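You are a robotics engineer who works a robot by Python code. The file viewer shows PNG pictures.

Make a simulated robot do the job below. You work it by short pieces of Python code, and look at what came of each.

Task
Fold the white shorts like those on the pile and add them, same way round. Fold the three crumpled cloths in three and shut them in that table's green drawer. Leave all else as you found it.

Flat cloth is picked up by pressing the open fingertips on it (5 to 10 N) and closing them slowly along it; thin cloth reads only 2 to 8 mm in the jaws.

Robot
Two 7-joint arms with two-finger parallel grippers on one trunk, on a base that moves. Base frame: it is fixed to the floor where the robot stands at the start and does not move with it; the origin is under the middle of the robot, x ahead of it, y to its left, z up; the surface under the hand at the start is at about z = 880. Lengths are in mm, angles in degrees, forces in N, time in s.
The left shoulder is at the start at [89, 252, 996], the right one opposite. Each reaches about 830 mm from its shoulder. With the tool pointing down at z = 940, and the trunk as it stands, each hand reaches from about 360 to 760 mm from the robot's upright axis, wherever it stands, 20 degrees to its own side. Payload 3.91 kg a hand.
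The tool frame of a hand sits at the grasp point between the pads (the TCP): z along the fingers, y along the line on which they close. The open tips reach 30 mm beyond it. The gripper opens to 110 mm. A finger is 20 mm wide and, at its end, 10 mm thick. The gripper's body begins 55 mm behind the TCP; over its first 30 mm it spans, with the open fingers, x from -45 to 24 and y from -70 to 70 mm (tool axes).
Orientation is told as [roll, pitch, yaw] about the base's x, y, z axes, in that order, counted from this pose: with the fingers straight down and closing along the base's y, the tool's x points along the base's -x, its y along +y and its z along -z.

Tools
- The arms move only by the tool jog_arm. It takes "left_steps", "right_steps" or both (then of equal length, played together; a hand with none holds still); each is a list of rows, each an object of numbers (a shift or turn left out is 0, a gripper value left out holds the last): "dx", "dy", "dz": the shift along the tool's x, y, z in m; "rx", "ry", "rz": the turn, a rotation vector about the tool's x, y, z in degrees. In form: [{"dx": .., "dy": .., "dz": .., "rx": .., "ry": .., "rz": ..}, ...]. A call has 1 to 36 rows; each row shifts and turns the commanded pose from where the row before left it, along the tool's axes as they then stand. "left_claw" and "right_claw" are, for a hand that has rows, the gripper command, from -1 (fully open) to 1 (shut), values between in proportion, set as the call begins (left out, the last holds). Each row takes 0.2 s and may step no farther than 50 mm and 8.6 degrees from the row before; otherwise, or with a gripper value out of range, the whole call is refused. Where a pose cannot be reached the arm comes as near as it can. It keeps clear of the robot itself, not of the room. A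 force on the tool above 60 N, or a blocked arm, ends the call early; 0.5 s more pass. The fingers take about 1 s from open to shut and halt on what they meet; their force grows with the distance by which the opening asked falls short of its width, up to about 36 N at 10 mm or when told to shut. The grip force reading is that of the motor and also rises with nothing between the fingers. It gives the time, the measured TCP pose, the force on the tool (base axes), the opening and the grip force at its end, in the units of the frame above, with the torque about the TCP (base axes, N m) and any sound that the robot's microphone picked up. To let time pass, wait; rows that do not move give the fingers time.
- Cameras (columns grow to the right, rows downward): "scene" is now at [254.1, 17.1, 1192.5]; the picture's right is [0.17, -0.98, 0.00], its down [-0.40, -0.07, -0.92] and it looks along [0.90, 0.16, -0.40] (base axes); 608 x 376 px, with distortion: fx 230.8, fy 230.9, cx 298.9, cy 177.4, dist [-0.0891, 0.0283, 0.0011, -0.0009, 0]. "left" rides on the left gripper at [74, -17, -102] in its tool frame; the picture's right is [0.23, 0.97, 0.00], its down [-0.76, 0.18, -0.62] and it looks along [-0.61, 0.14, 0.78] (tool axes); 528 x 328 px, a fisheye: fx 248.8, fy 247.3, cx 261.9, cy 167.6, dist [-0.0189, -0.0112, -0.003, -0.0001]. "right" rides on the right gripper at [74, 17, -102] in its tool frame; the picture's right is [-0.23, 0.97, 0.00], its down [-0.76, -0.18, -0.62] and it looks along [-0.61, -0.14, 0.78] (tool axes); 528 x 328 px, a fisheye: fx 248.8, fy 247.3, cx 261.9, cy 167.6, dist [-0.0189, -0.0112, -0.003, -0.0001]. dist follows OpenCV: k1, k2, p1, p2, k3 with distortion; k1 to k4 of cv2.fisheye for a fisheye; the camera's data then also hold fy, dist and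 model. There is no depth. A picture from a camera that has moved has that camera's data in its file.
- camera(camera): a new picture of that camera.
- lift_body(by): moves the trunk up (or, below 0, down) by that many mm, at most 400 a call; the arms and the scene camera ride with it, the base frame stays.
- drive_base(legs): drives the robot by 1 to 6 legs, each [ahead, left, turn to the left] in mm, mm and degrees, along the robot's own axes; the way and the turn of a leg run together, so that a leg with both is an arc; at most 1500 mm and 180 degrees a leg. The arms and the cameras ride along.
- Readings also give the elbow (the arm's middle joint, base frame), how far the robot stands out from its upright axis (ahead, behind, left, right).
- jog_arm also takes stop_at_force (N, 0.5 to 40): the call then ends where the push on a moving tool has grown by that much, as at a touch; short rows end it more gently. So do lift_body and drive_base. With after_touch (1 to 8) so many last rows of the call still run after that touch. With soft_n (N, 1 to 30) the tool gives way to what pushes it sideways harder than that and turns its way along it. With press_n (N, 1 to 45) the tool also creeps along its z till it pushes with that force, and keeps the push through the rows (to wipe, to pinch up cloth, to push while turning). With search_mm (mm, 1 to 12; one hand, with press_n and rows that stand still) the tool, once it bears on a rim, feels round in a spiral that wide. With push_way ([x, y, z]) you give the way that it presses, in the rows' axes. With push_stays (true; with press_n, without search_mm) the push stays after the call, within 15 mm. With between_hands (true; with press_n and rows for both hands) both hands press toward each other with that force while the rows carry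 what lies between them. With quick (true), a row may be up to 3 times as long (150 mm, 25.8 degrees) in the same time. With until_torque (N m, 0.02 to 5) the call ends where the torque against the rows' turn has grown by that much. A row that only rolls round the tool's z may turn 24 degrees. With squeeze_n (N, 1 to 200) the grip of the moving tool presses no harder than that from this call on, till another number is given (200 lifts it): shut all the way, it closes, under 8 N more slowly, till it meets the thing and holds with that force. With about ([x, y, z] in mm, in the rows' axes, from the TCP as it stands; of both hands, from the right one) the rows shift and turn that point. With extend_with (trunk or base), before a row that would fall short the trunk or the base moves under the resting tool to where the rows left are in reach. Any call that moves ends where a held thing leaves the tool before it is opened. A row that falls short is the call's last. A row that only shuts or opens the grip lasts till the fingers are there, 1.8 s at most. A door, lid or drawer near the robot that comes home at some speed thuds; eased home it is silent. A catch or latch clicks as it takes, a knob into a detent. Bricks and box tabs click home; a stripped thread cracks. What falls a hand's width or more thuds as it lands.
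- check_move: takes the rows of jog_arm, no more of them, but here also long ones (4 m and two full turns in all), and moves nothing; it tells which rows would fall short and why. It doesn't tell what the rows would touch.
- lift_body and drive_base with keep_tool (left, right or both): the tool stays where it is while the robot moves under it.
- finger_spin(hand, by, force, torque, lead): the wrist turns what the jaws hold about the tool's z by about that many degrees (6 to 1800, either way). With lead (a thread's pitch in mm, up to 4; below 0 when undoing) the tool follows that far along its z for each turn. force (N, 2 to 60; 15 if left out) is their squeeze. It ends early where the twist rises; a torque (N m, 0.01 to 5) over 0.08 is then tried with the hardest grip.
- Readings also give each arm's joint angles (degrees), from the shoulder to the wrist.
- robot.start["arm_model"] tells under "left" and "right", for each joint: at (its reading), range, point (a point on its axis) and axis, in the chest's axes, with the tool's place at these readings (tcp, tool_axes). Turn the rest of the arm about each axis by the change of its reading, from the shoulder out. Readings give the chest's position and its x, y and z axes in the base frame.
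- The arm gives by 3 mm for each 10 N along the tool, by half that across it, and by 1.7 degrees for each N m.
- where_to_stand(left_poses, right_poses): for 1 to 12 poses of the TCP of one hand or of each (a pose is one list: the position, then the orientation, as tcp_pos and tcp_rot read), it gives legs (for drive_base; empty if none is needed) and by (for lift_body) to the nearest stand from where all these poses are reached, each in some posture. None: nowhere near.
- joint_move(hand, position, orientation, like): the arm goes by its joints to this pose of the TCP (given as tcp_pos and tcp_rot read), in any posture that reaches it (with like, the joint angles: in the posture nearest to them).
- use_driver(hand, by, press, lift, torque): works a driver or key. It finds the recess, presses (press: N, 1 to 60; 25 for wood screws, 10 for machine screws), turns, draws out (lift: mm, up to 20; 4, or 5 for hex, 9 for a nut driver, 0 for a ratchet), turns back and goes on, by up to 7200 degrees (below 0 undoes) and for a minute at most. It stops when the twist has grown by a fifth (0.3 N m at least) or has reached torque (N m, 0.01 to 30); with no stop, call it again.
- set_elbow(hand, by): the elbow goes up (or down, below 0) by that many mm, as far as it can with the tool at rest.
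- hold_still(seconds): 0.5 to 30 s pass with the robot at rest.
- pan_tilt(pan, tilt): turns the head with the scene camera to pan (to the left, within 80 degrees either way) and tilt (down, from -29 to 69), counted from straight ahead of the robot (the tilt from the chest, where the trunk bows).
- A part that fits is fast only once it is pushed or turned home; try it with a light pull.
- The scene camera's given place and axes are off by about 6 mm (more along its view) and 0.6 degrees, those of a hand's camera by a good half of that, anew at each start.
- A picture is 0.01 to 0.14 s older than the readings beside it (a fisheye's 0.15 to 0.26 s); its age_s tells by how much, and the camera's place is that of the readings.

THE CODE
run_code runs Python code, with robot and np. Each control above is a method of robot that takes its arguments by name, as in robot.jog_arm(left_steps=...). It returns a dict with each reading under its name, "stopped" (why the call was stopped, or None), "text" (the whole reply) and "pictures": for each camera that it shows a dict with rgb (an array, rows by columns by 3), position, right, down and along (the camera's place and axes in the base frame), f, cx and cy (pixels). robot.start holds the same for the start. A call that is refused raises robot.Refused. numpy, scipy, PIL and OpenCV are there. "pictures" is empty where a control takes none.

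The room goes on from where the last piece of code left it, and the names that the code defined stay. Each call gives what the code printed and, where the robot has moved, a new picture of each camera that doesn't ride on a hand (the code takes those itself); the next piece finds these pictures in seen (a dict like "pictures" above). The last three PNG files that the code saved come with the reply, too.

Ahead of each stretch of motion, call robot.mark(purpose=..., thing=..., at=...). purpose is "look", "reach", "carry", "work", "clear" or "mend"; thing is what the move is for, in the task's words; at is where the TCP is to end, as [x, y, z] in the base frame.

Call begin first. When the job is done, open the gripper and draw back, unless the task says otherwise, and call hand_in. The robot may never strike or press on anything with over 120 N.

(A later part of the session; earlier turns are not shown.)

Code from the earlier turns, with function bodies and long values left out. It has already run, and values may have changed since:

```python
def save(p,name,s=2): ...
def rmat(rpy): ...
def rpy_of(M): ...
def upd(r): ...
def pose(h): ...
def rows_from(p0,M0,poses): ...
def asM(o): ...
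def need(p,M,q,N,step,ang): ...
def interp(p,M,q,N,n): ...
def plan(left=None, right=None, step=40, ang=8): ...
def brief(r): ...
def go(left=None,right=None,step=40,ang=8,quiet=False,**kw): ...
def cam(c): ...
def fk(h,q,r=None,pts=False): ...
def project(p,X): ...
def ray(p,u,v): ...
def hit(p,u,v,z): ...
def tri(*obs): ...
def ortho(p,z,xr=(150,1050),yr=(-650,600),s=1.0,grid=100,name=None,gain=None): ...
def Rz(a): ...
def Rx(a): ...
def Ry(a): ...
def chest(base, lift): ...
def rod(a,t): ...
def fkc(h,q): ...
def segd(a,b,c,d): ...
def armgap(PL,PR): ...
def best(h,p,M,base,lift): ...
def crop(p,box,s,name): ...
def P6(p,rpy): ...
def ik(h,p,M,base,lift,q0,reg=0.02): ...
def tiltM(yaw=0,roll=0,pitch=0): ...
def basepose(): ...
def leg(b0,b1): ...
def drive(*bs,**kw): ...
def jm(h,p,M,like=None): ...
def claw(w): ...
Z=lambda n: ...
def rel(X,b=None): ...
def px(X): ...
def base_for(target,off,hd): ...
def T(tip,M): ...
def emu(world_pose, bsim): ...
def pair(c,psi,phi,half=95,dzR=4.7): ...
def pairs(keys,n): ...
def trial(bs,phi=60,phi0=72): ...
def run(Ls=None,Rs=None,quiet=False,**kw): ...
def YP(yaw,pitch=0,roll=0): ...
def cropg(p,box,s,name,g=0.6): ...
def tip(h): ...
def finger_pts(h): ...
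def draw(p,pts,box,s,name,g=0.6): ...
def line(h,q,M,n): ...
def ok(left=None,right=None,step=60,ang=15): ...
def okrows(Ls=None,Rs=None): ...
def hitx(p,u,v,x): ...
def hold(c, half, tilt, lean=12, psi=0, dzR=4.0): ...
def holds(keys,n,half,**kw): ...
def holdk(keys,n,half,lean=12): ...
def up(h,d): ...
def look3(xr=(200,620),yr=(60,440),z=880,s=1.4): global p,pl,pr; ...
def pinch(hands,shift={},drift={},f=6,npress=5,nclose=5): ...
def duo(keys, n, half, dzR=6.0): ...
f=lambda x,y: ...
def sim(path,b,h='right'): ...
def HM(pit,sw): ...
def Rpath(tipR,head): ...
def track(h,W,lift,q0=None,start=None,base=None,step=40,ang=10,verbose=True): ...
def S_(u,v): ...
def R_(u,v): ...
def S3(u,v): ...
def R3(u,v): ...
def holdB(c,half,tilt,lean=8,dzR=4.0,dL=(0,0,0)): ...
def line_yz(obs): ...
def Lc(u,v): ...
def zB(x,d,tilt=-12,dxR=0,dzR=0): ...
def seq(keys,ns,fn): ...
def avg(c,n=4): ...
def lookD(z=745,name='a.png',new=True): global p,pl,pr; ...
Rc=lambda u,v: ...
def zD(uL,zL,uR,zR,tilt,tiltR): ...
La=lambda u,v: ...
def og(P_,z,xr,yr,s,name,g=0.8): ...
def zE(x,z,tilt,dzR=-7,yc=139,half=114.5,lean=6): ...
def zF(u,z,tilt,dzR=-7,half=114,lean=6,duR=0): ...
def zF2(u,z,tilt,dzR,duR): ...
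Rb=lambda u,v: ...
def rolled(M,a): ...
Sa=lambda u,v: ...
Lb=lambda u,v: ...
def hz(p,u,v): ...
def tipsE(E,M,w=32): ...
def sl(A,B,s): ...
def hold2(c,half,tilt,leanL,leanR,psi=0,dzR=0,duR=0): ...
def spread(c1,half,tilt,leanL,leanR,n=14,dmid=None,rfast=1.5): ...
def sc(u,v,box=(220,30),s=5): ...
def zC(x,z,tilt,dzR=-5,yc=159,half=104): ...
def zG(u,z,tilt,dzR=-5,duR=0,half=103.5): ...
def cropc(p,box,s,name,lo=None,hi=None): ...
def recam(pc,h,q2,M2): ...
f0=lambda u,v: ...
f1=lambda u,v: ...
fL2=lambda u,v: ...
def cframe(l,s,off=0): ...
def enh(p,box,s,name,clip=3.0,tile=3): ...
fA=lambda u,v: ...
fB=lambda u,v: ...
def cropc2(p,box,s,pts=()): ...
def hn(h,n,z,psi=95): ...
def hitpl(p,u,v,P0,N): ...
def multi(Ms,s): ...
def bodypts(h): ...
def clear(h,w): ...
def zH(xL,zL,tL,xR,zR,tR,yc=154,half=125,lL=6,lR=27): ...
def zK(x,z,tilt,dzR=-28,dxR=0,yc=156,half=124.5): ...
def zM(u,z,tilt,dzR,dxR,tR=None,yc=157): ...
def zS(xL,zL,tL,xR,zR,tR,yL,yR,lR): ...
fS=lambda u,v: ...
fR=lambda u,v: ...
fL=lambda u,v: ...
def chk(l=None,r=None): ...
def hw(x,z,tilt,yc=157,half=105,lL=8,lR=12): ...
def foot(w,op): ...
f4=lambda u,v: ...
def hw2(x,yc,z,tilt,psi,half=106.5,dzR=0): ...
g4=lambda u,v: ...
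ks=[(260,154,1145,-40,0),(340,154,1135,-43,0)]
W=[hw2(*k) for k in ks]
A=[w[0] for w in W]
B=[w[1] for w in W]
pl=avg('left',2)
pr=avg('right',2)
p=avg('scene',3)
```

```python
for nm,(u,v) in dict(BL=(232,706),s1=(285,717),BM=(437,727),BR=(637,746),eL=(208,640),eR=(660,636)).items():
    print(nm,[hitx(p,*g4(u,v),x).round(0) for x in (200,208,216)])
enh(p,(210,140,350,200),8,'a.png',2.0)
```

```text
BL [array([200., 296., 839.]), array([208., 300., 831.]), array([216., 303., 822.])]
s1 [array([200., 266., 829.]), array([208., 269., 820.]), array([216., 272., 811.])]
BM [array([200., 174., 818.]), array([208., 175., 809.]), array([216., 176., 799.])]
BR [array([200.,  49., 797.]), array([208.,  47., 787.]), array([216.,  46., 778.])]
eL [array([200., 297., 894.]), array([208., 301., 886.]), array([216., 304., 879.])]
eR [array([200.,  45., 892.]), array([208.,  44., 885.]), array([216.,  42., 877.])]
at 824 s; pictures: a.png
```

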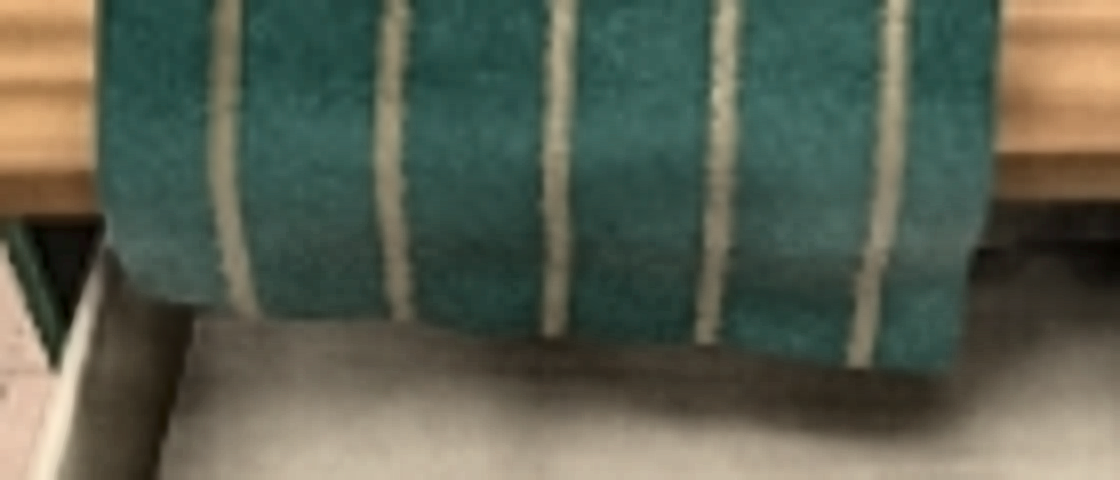

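```python
a_,b_=hold2((392,143,1136),106,-45,8,12,dzR=20,duR=6)
robot.mark(purpose='carry',thing='teal cloth',at=list(a_[0].round()))
if ok([a_],[b_]): go([a_],[b_],step=12)
print(np.linalg.norm(tip('left')-tip('right')))
pl=avg('left',2); pr=avg('right',2); p=avg('scene',3)
cropg(pl,(0,0,470,260),2,'a.png',0.8); cropg(pr,(60,0,528,260),2,'b.png',0.8); enh(p,(170,0,420,240),4,'c.png',2.0)
```

```text
t=825.3 stopped=None base=[-386.3, 136.2, -1.1]
 left [371.1, 253.4, 1157.0] [45.4, -5.6, -95.6] F[-0.2, -0.4, -0.6] w2.3 g35.9
 right [377.0, 31.2, 1177.5] [-45.7, -8.6, 98.4] F[0.2, 0.2, -0.4] w2.9 g14.9
 left joints allow a turn about the tool's z of: [120.0, -230.0] | right joints allow a turn about the tool's z of: [240.0, -110.0]
212.92165509255213
at 826 s; pictures: scene, a.png, b.png, c.png
```

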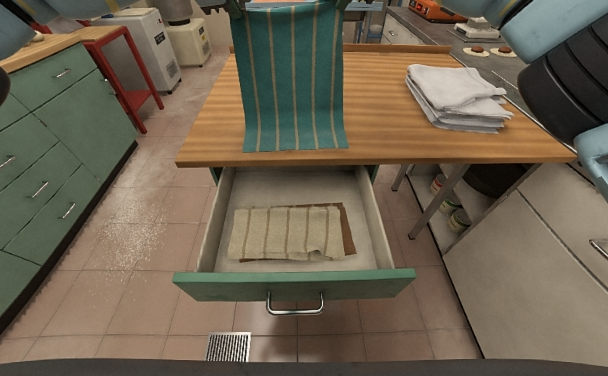

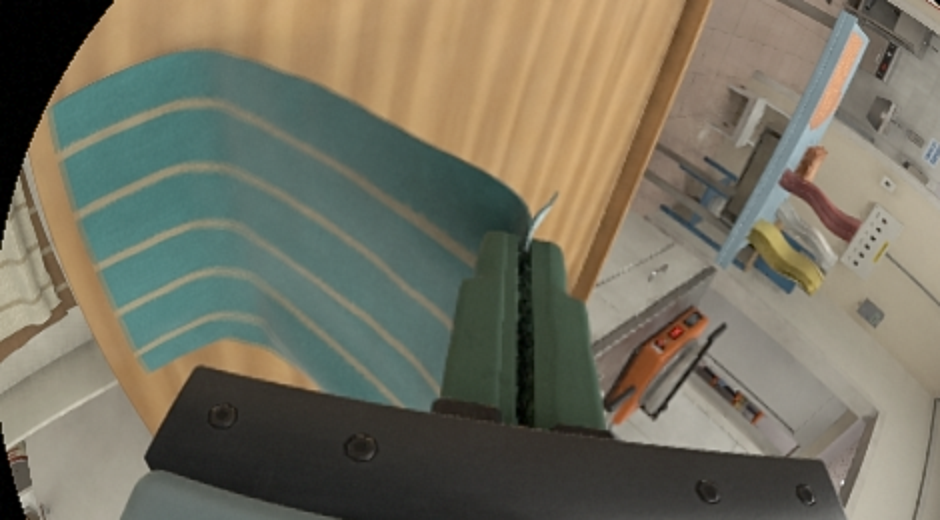

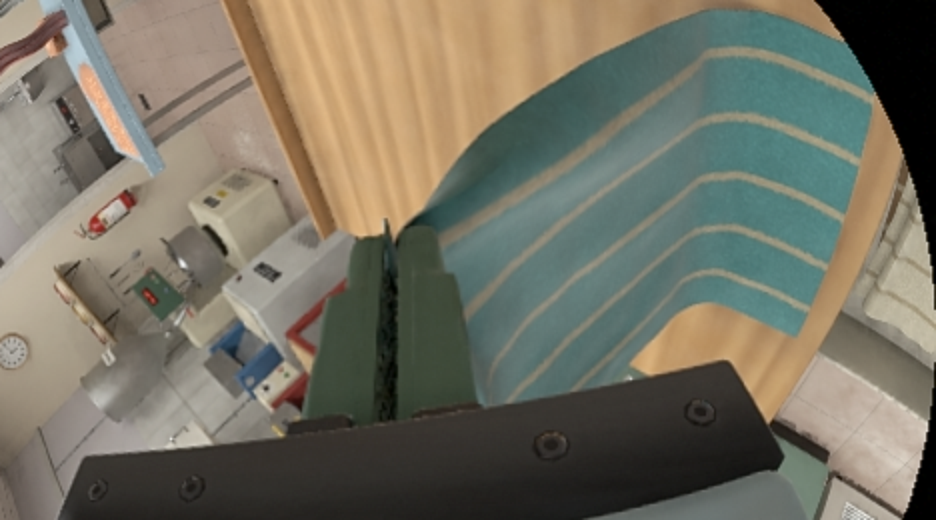

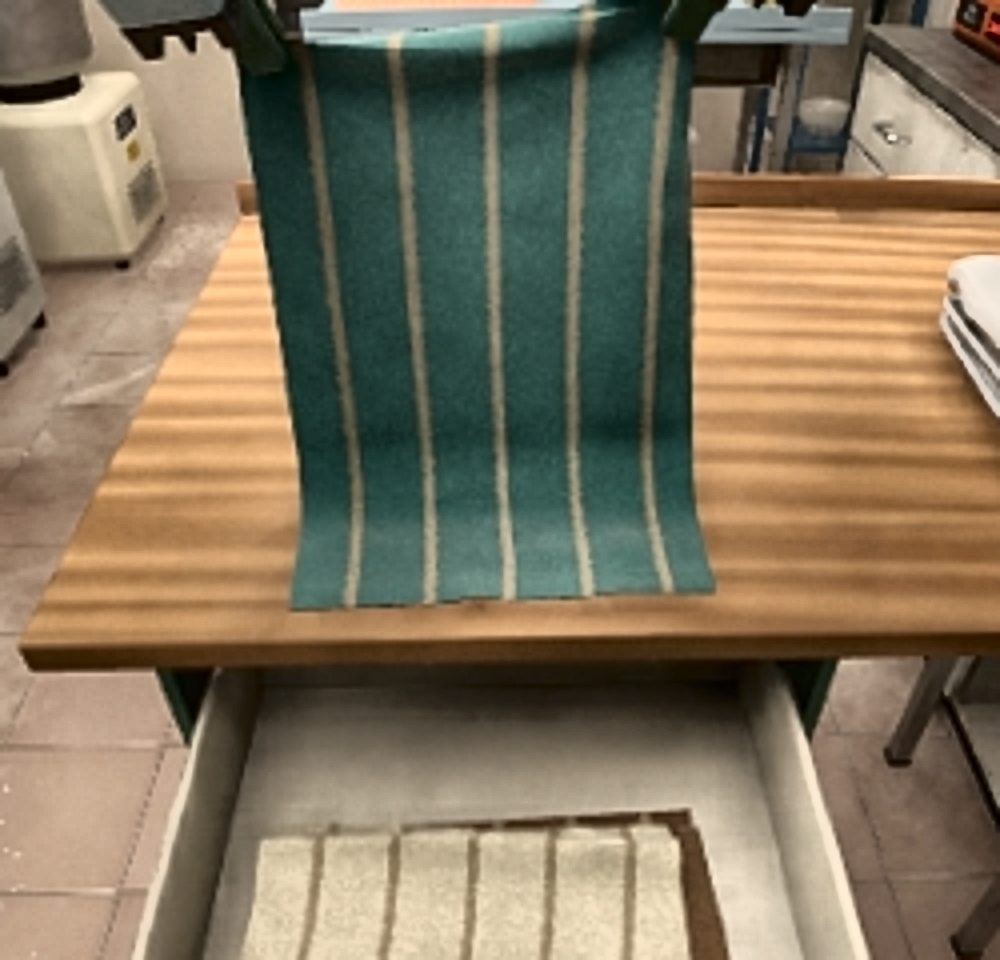

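```python
for nm,(u,v) in dict(BL=(291,609),BR=(715,592)).items(): print(nm,hit(p,*g4(u,v),879).round(0))
ks=[(412,1085,-42,16),(405,1060,-40,15),(345,1005,-28,14),(335,985,-25,14),(385,940,-25,10),(408,908,-26,6)]
W=[hold2((x,141,z),105.5,t,8,12,dzR=d,duR=3) for x,z,t,d in ks]; A=[w[0] for w in W]; B=[w[1] for w in W]
robot.mark(purpose='carry',thing='teal cloth',at=list(A[-1][0].round()))
if ok(A,B): go(A,B,step=20)
pl=avg('left',2); pr=avg('right',2); p=avg('scene',3)
cropg(pl,(0,0,470,260),2,'a.png',0.8); cropg(pr,(60,0,528,260),2,'b.png',0.8); enh(p,(200,60,400,190),5,'c.png',2.0)
```

```text
BL [242. 260. 879.]
BR [253.   4. 879.]
CHECK: right hand would fall short: row 8 (row 8: the arm is stretched; short by 7.0 mm and 0.0 degrees; the last pose is in reach with the trunk moved by -50.0 mm; with extend_with the robot looks for a place from which the rows are in reach)
at 826 s; pictures: scene, a.png, b.png, c.png
```

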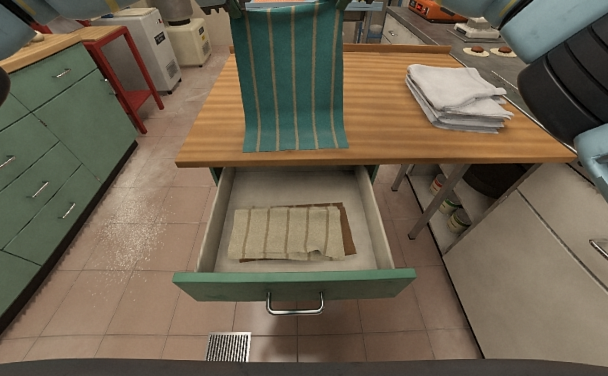

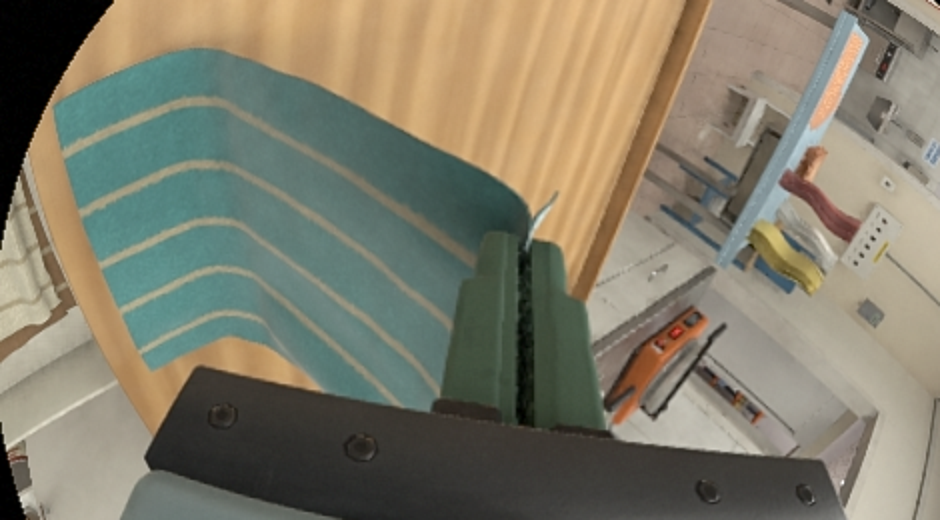

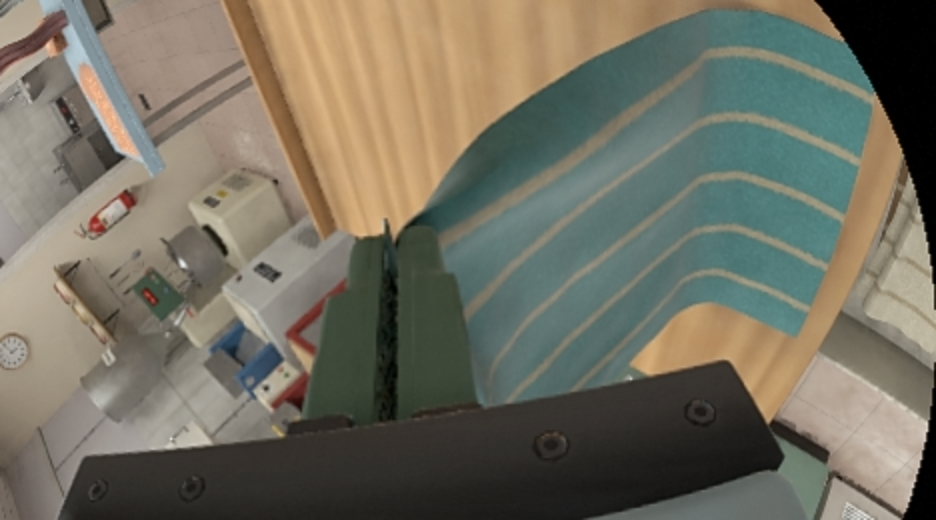

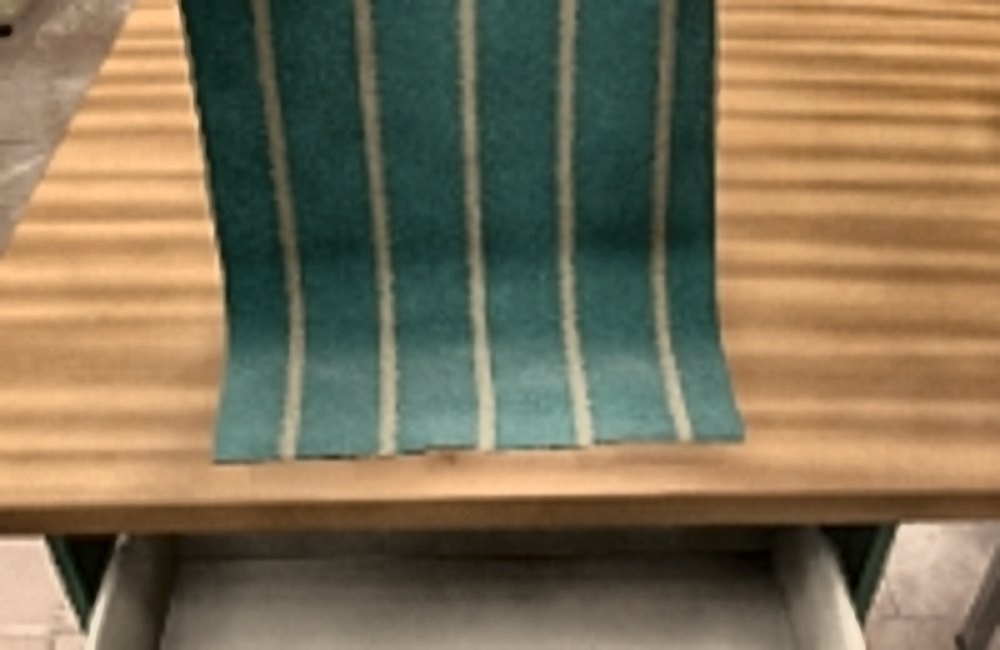

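```python
ks=[(410,1085,-44,16),(403,1060,-42,15),(345,1005,-30,14),(335,985,-28,14),(380,940,-30,10),(400,910,-34,6)]
W=[hold2((x,140,z),105.5,t,8,14,dzR=d,duR=2) for x,z,t,d in ks]; A=[w[0] for w in W]; B=[w[1] for w in W]
robot.mark(purpose='carry',thing='teal cloth',at=list(A[-1][0].round()))
if ok(A,B): go(A,B,step=20)
pl=avg('left',2); pr=avg('right',2); p=avg('scene',3)
cropg(pl,(0,0,470,260),2,'a.png',0.8); cropg(pr,(60,0,528,260),2,'b.png',0.8); enh(p,(200,60,400,190),5,'c.png',2.0)
```

```text
t=830.2 stopped=None base=[-386.3, 136.2, -1.1]
 left [382.7, 249.2, 934.9] [34.1, -6.6, -94.5] F[-0.1, -0.2, -0.3] w2.3 g35.9
 right [386.2, 25.8, 940.3] [-34.8, -11.4, 98.1] F[0.1, 0.5, -0.2] w2.9 g15.2
 left joints allow a turn about the tool's z of: [120.0, -230.0] | right joints allow a turn about the tool's z of: [240.0, -110.0]
at 830 s; pictures: scene, a.png, b.png, c.png
```

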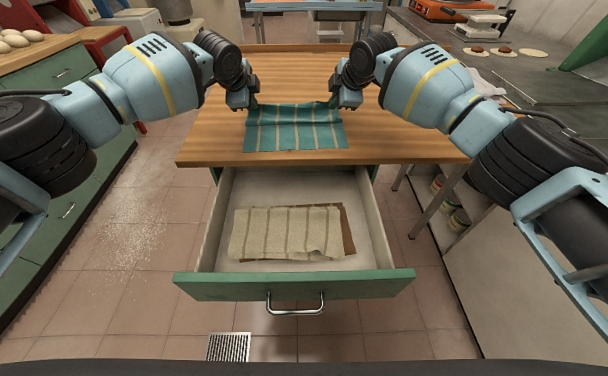

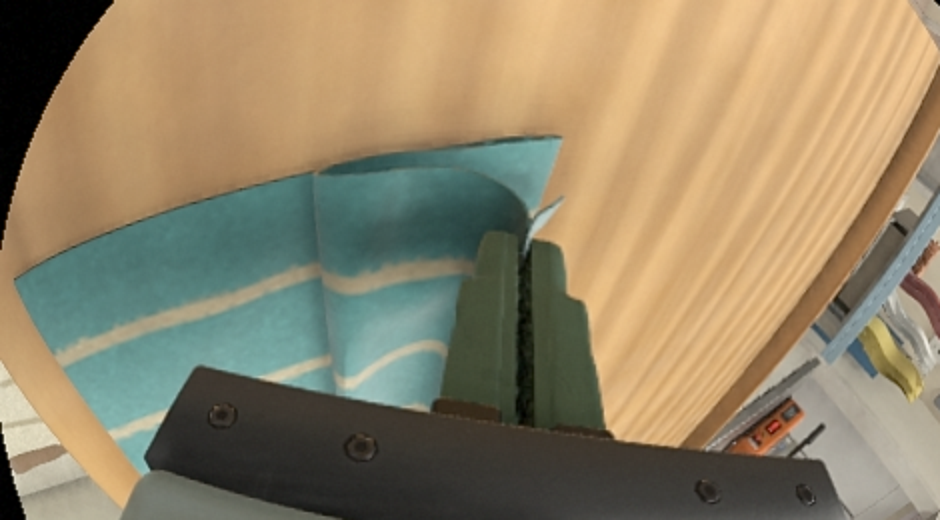

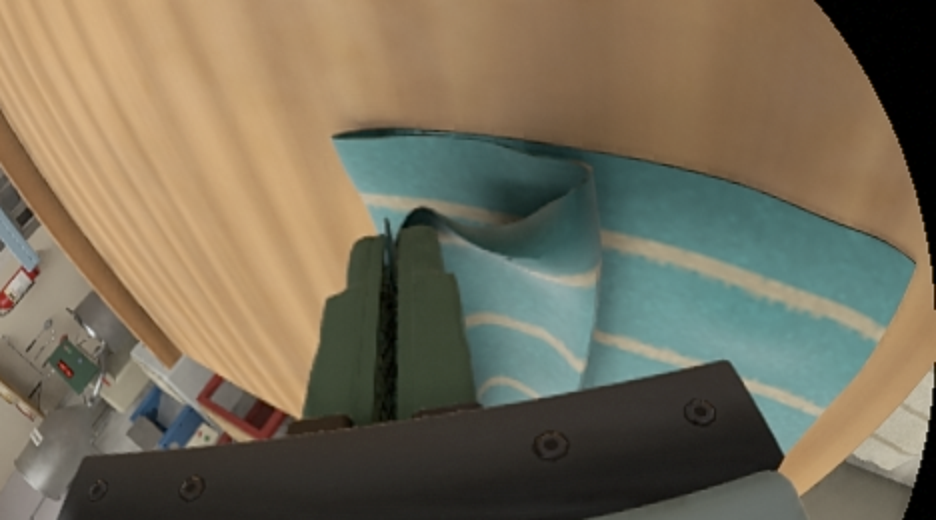

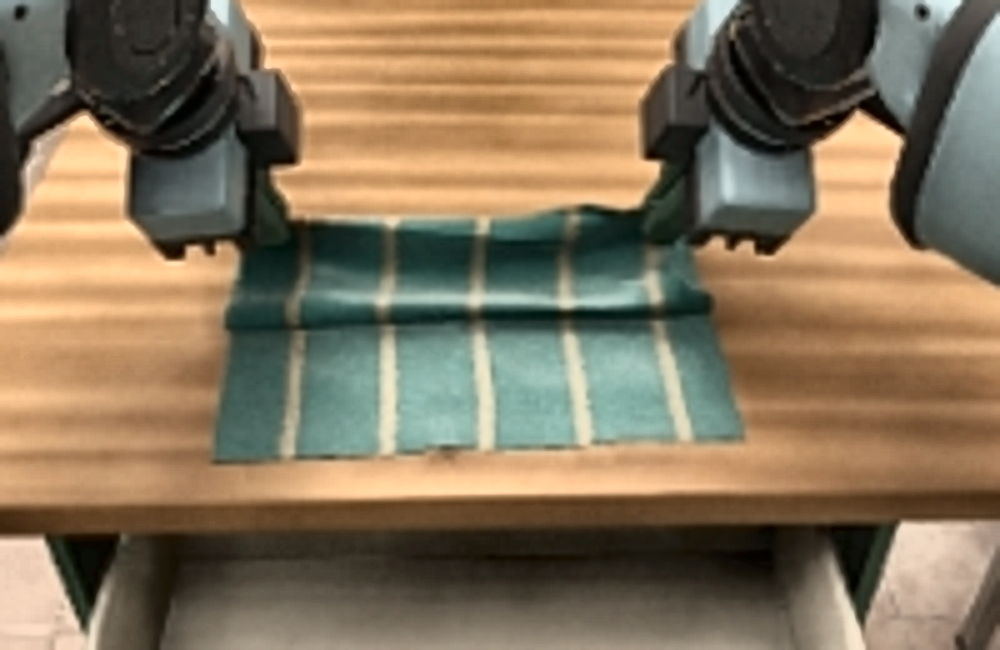

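```python
MLs=Ry(-15)@YP(-90,-4); MRs=Ry(-15)@YP(90,-6)
robot.mark(purpose='clear',thing='teal cloth',at=[365,249,975])
(qL,ML),(qR,MR)=pose('left'),pose('right')
A=[(qL,ML),(qL-ML[:,2]*6,ML),(qL-ML[:,2]*25+[0,0,6],ML),(qL-ML[:,2]*45+[0,0,12],ML)]
B=[(qR,MR),(qR-MR[:,2]*6,MR),(qR-MR[:,2]*25+[0,0,6],MR),(qR-MR[:,2]*45+[0,0,12],MR)]
run(A,B,left_claw=claw(26),right_claw=claw(26),quiet=True)
robot.mark(purpose='reach',thing='teal cloth',at=[288,228,915])
A=[T((315,234,935),Ry(-22)@YP(-90,-6)),T((296,228,889),MLs)]; B=[T((325,37,940),Ry(-22)@YP(90,-9)),T((307,38,894),MRs)]
if ok(A,B): go(A,B,step=25)
pl=avg('left',2); pr=avg('right',2); p=avg('scene',3)
cropg(pl,(60,0,470,260),2,'a.png',0.8); cropg(pr,(60,0,470,260),2,'b.png',0.8); enh(p,(200,60,400,190),5,'c.png',2.0)
```

```text
t=833.5 stopped=None base=[-386.3, 136.2, -1.1]
 left [287.8, 230.1, 918.5] [14.9, -4.0, -91.0] F[0.1, 0.1, 0.2] w26.2 g0.0
 right [299.3, 36.2, 923.4] [-15.3, -6.0, 91.5] F[0.2, 0.3, -0.3] w25.8 g0.0
 left joints allow a turn about the tool's z of: [130.0, -210.0] | right joints allow a turn about the tool's z of: [250.0, -120.0]
at 833 s; pictures: scene, a.png, b.png, c.png
```

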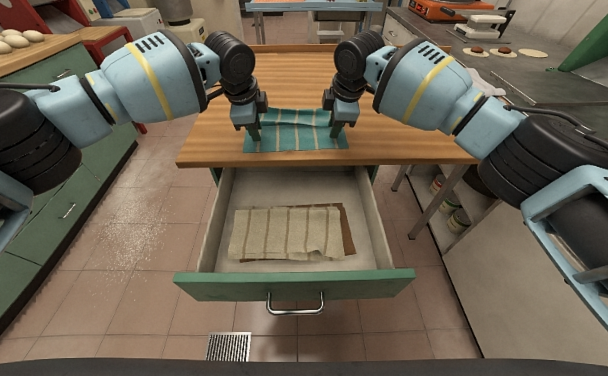

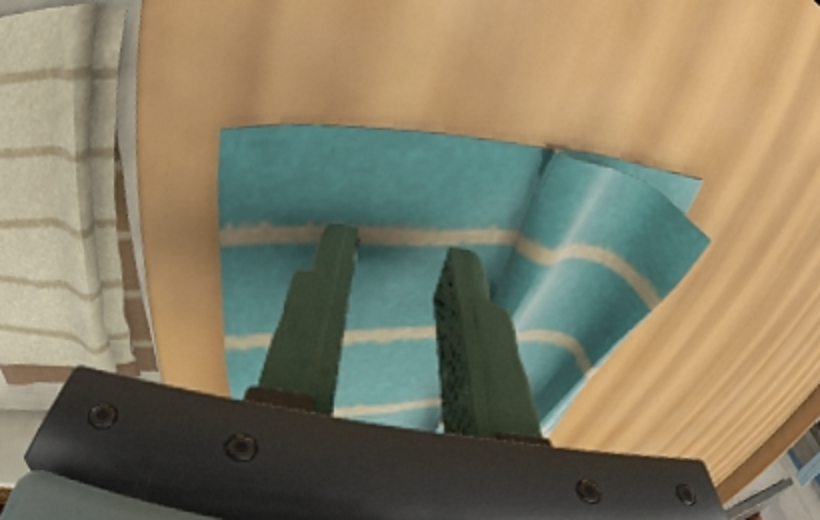

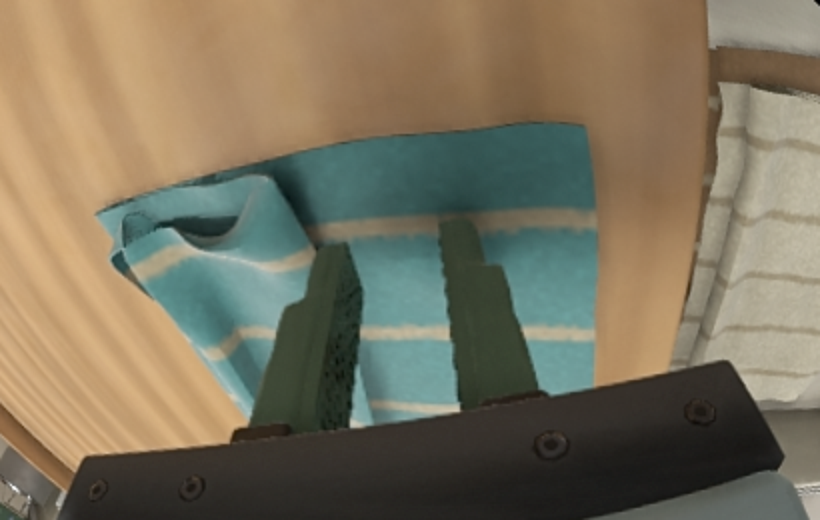

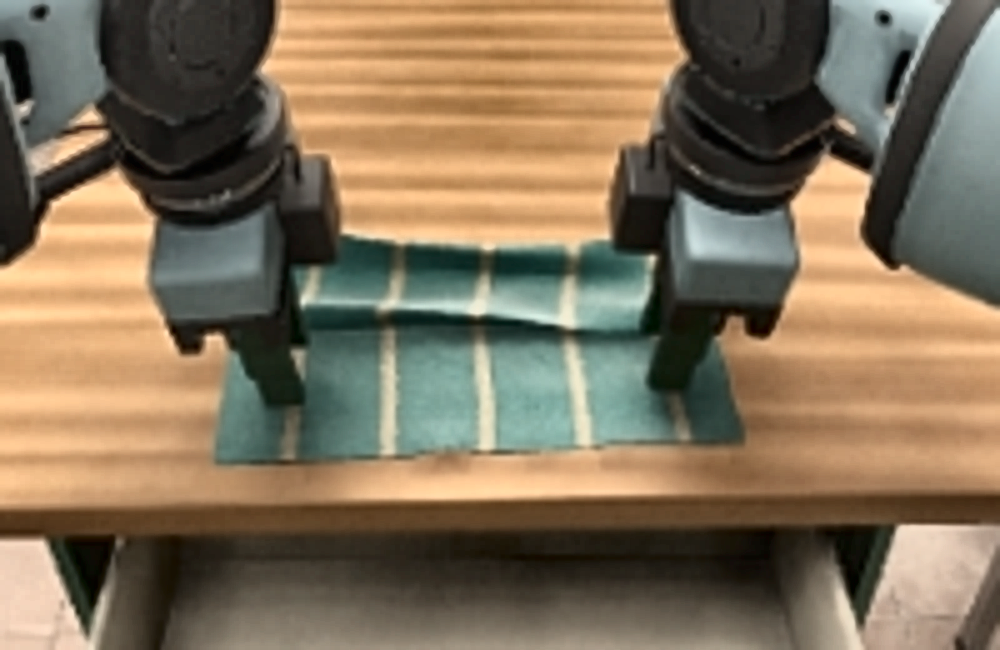

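```python
f2=lambda u,v:(60+u/2-.5,v/2-.5)
print('L corner',hit(pl,*f2(221,129),876).round(1),'edge',hit(pl,*f2(137,130),876).round(1))
print('R corner',hit(pr,*f2(587,126),881).round(1),'edge',hit(pr,*f2(708,120),881).round(1))
robot.mark(purpose='work',thing='teal cloth',at=[236,248,912])
r=upd(robot.jog_arm(left_steps=Z(4),right_steps=Z(4),press_n=4)); brief(r); print(tip('left'),tip('right'))
```

```text
L corner [239.1 261.6 876. ] edge [215.1 261.5 876. ]
R corner [251.6   4.4 881. ] edge [217.2   1.7 881. ]
t=834.7 stopped=None base=[-386.3, 136.2, -1.1]
 left [289.3, 229.9, 912.7] [15.0, -4.0, -91.0] F[0.0, -0.1, 0.1] w26.2 g0.0
 right [300.6, 36.2, 919.0] [-15.4, -5.9, 91.5] F[0.0, -0.2, 3.8] w25.8 g0.1
 left joints allow a turn about the tool's z of: [130.0, -210.0] | right joints allow a turn about the tool's z of: [250.0, -120.0]
[297.0281107  227.74341003 883.79281361] [308.48612805  39.38057904 890.23034756]
at 835 s; pictures: scene
```

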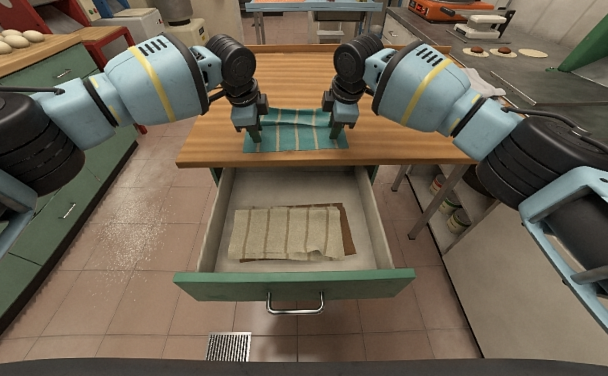

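```python
def lin(h,d,n):
    M=pose(h)[1]; v=M.T@np.array(d,float)/1000/n
    return [dict(dx=float(v[0]),dy=float(v[1]),dz=float(v[2])) for _ in range(n)]
r=upd(robot.jog_arm(left_steps=Z(3)+lin('left',(-50,20,0),8),right_steps=Z(3)+lin('right',(-61,20,0),8),press_n=4)); brief(r); print(tip('left'),tip('right'))
pl=avg('left',2); pr=avg('right',2); p=avg('scene',3)
cropg(pl,(60,0,470,260),2,'a.png',0.8); cropg(pr,(60,0,470,260),2,'b.png',0.8); enh(p,(200,60,400,190),5,'c.png',2.0)
```

```text
t=837.3 stopped=None base=[-386.3, 136.2, -1.1]
 left [242.1, 248.2, 911.2] [15.3, -4.1, -91.1] F[1.8, -1.1, 8.2] w25.6 g0.1
 right [241.5, 56.7, 918.7] [-15.5, -5.8, 91.5] F[2.0, -0.3, 8.0] w25.5 g0.1
 left joints allow a turn about the tool's z of: [140.0, -210.0] | right joints allow a turn about the tool's z of: [230.0, -140.0]
[249.97501502 245.97950893 882.3373328 ] [249.43792994  59.83029122 889.93907955]
at 837 s; pictures: scene, a.png, b.png, c.png
```

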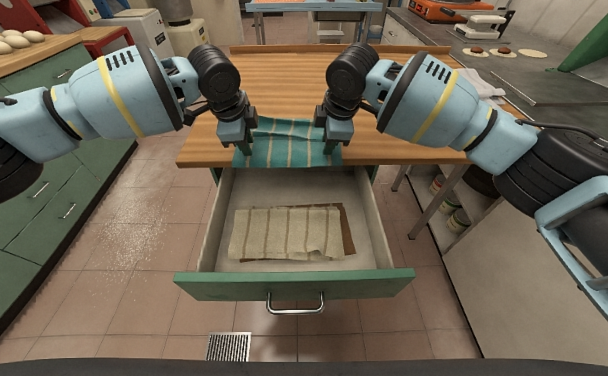

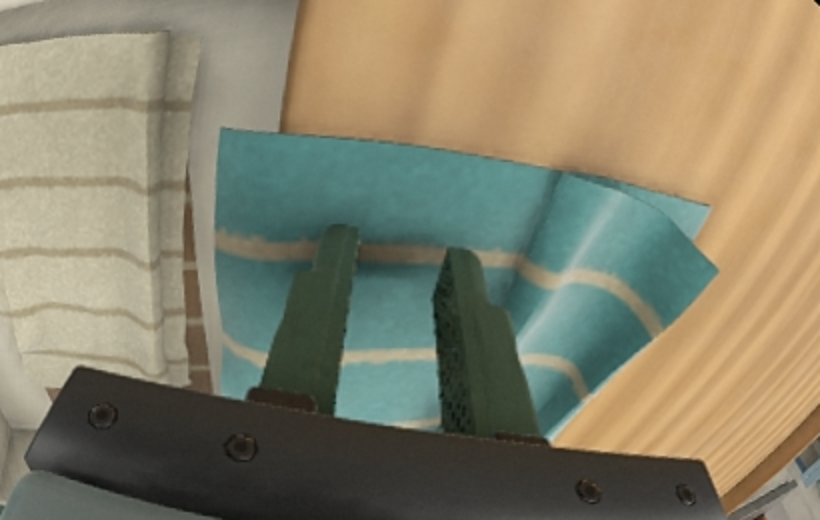

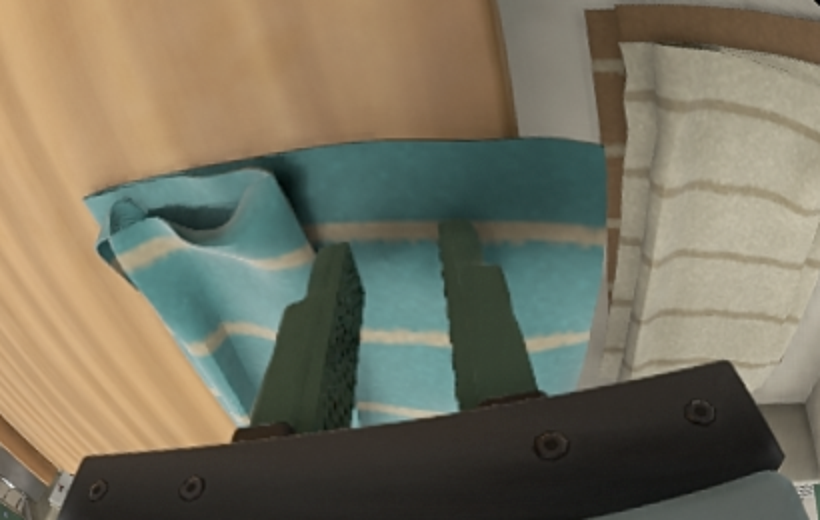

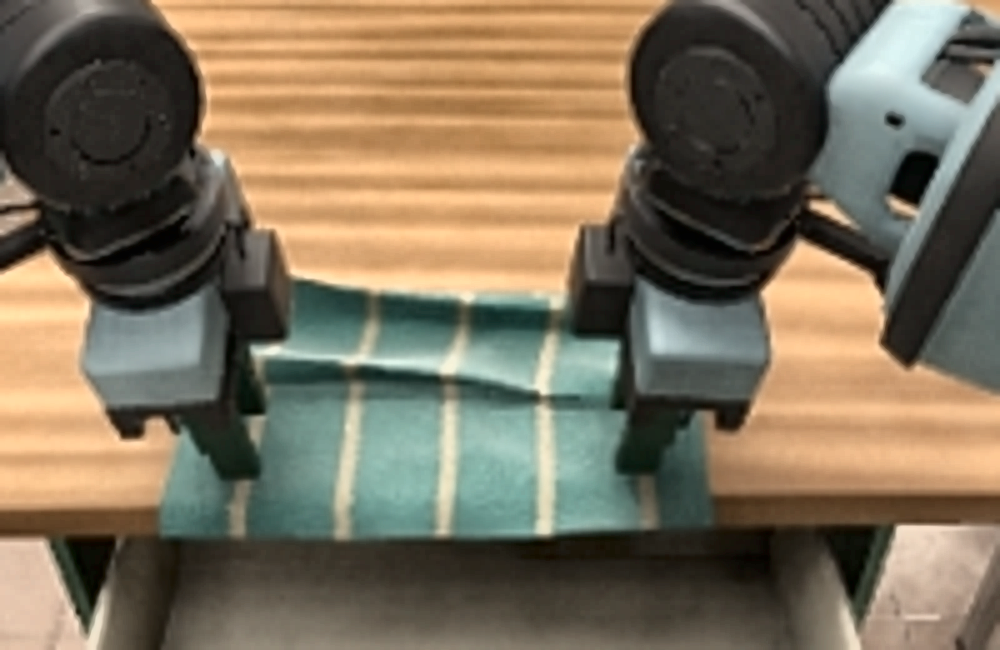

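```python
g5=lambda u,v:(200+u/5-.5,60+v/5-.5)
print('L',tri((pl,*f2(221,128)),(p,*g5(161,537))),[hit(pl,*f2(221,128),z).round(1) for z in (876,868,860)],'edge',hit(pl,*f2(282,132),876).round(1))
print('R',tri((pr,*f2(604,146)),(p,*g5(714,528))),[hit(pr,*f2(604,146),z).round(1) for z in (885,877,870)],'edge',hit(pr,*f2(518,137),881).round(1))
print('scene',[hitx(p,*g5(161,537),x).round(1) for x in (190,195,200)],[hitx(p,*g5(714,528),x).round(1) for x in (185,190,195)],hitx(p,*g5(120,506),215).round(1),hitx(p,*g5(740,497),216).round(1))
enh(p,(220,130,360,185),8,'c.png',2.0)
```

```text
L (array([195.3694339 , 280.34648875, 874.19203722]), [np.float64(2.3), np.float64(2.3)]) [array([194.2, 283. , 876. ]), array([193.8, 280. , 868. ]), array([193.3, 277. , 860. ])] edge [210.2 282.5 876. ]
R (array([189.73705855,  27.66863045, 882.99304957]), [np.float64(0.2), np.float64(0.2)]) [array([190. ,  26.9, 885. ]), array([189.3,  30.6, 877. ]), array([188.7,  33.8, 870. ])] edge [212.4  25.4 881. ]
scene [array([190. , 275.9, 881.5]), array([195. , 277.9, 876.5]), array([200. , 279.9, 871.4])] [array([185. ,  28.8, 887.6]), array([190. ,  27.4, 882.6]), array([195. ,  26. , 877.6])] [215.  300.7 877.3] [216.   10.5 876.9]
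at 837 s; pictures: c.png
```

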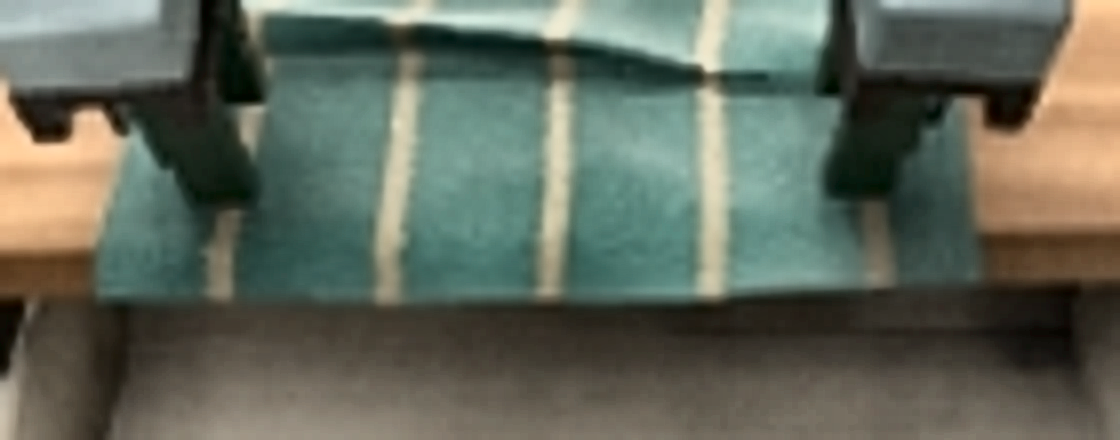

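```python
robot.mark(purpose='work',thing='teal cloth',at=[232,248,911])
A=[(pose('left')[0]+[-10,0,0.3],None)]; B=[(pose('right')[0]+[-5,0,0.3],None)]
go(A,B,step=4)
pl=avg('left',2); pr=avg('right',2); p=avg('scene',3); pl1,pr1=pl,pr
cropg(pl,(120,20,320,160),5,'a.png',0.8); cropg(pr,(230,20,430,160),5,'b.png',0.8); enh(p,(220,130,360,185),8,'c.png',2.0)
MLg=Ry(-62)@YP(-90,-8); MRg=Ry(-62)@YP(90,-8)
A=[T((238,252,905),Ry(-17)@YP(-90,-4)),T((185,268,915),Ry(-45)@YP(-90,-7)),T((165,272,885),MLg),T((205,271,876),MLg)]
B=[T((242,56,912),Ry(-17)@YP(90,-6)),T((185,42,921),Ry(-45)@YP(90,-7)),T((165,37,891),MRg),T((205,38,882),MRg)]
print(ok(A,B),[clear('left',w) for w in A],[clear('right',w) for w in B])
track('left',A,92); track('right',B,92)
```

```text
t=838.3 stopped=None base=[-386.3, 136.2, -1.1]
 left [231.7, 248.6, 911.1] [15.2, -4.1, -91.2] F[2.3, -1.0, 8.2] w25.6 g0.1
 right [236.7, 57.1, 918.7] [-15.5, -5.9, 91.4] F[2.2, 0.6, 7.6] w25.5 g0.2
 left joints allow a turn about the tool's z of: [140.0, -200.0] | right joints allow a turn about the tool's z of: [230.0, -140.0]
True [('table', 102), ('lw', 97), ('lw', 35), ('lw', 27)] [('table', 107), ('rw', 113), ('rw', 59), ('rw', 54)]
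[229. 254. 934.] err 0.0 [120.  30. -88.  89.  78. -81. -30.] wrist [ 174.  267. 1115.] elbow [  -4.  519. 1097.]
[164. 272. 936.] err 0.0 [110.  44. -83. 124.  42. -79. -10.] wrist [  31.  295. 1069.] elbow [ -50.  592. 1051.]
[139. 276. 899.] err 0.0 [ 76.  44. -64. 133.   6. -80. -18.] wrist [-27. 303. 987.] elbow [-108.  593.  921.]
[179. 275. 890.] err 0.0 [ 76.  41. -62. 124.   7. -75. -21.] wrist [ 13. 302. 978.] elbow [-101.  582.  916.]
[233.  53. 941.] err 0.0 [120.  21. -87.  82.  79. -80. -30.] wrist [ 178.   33. 1121.] elbow [  -2. -217. 1099.]
[164.  38. 942.] err 0.0 [113.  35. -87. 119.  43. -80.  -6.] wrist [  31.   15. 1075.] elbow [ -34. -287. 1064.]
[139.  33. 905.] err 0.0 [ 84.  35. -73. 129.   6. -84. -14.] wrist [-27.   6. 993.] elbow [ -82. -292.  933.]
[179.  34. 896.] err 0.0 [ 80.  32. -66. 120.   6. -78. -21.] wrist [ 13.   7. 984.] elbow [ -85. -276.  912.]
at 839 s; pictures: scene, a.png, b.png, c.png
```

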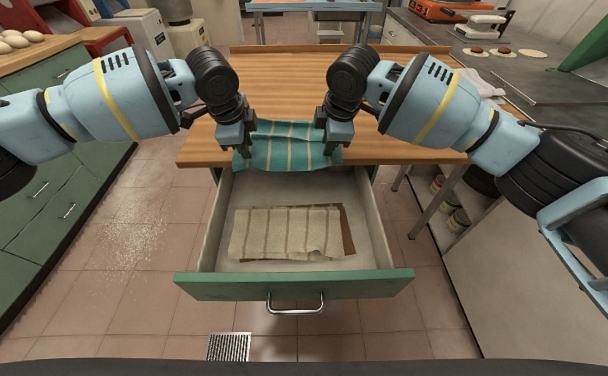

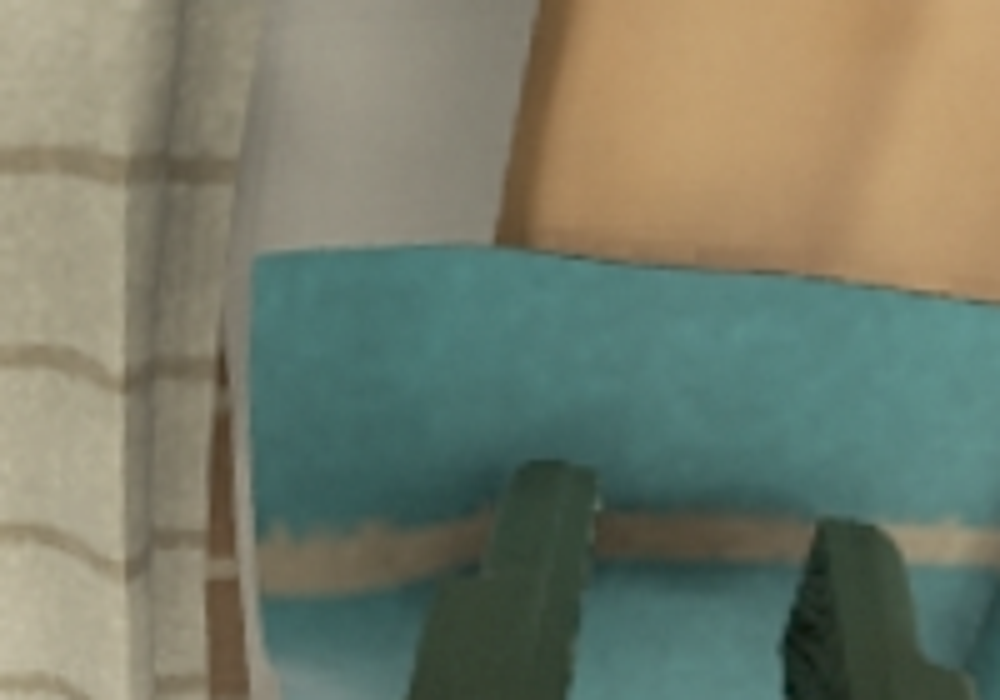

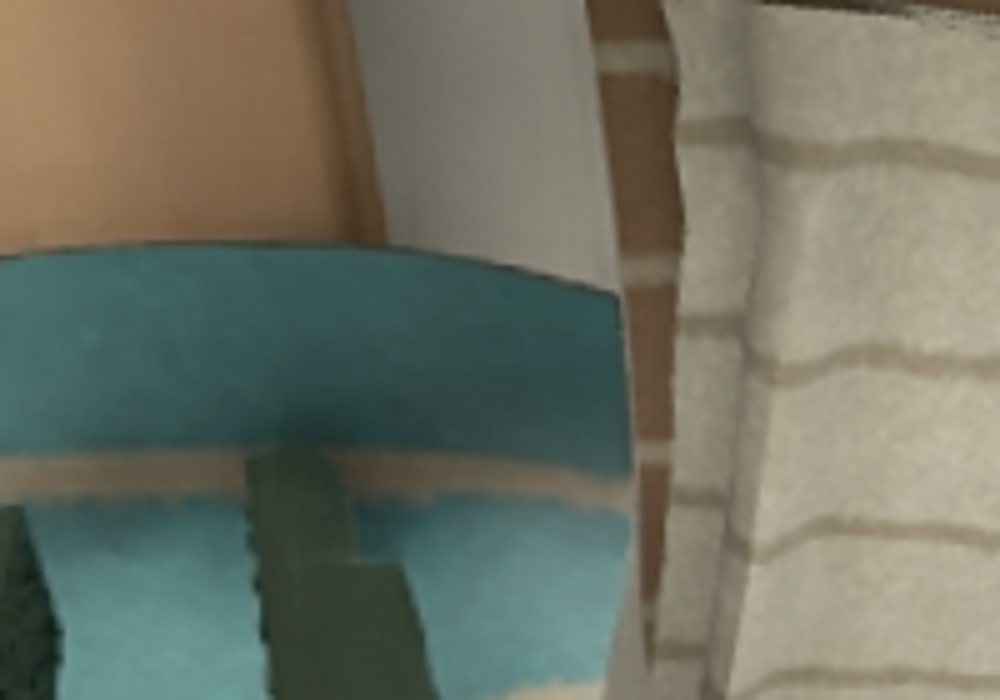

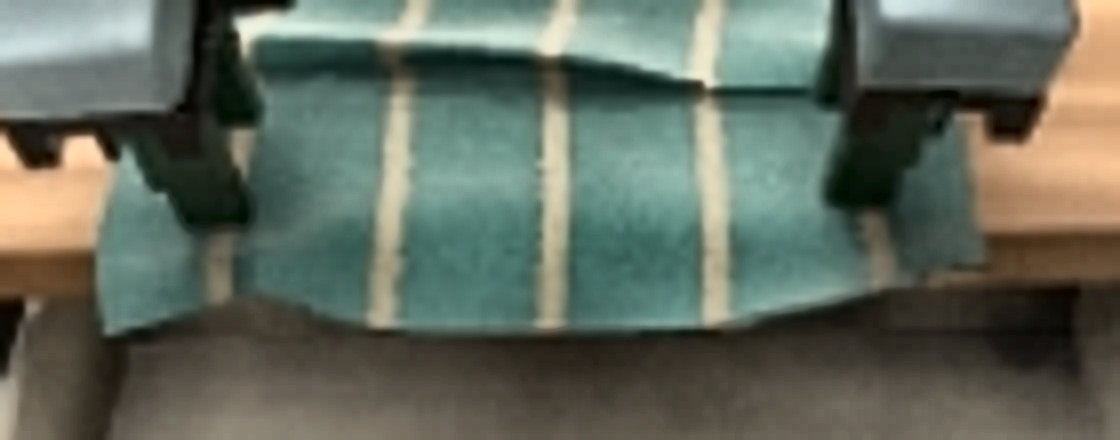

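```python
print([hit(p,u,v,0).round(0) for u,v in [(137,143),(60,235),(0,310)]])
robot.mark(purpose='reach',thing='teal cloth',at=[139,276,899])
A=[T((240,247,896),MLs),T((225,255,912),Ry(-24)@YP(-90,-5)),T((182,268,912),Ry(-47)@YP(-90,-7)),T((168,271,882),MLg)]
B=[T((244,60,903),MRs),T((228,54,918),Ry(-24)@YP(90,-6)),T((182,42,918),Ry(-47)@YP(90,-7)),T((168,38,888),MRg)]
if hit(p,60,235,0)[1]>730 and ok(A,B): go(A,B,step=25,left_claw=claw(40),right_claw=claw(40))
pl=avg('left',3); pr=avg('right',3); p=avg('scene',3)
cropg(pl,(150,40,390,220),5,'a.png',0.8); cropg(pr,(150,40,390,220),5,'b.png',0.8); enh(p,(210,110,370,200),7,'c.png',2.0)
```

```text
[array([1384., 1530.,    0.]), array([ 492., 1620.,    0.]), array([  91., 1614.,    0.])]
t=840.6 stopped=None base=[-386.3, 136.2, -1.1]
 left [141.0, 275.9, 891.9] [62.1, -3.4, -97.2] F[-0.2, -0.7, -0.6] w39.5 g0.1
 right [140.8, 33.6, 897.9] [-62.1, -3.7, 97.0] F[0.1, 0.1, -0.7] w40.3 g0.1
 left joints allow a turn about the tool's z of: [220.0, -260.0] | right joints allow a turn about the tool's z of: [240.0, -230.0]
at 841 s; pictures: scene, a.png, b.png, c.png
```

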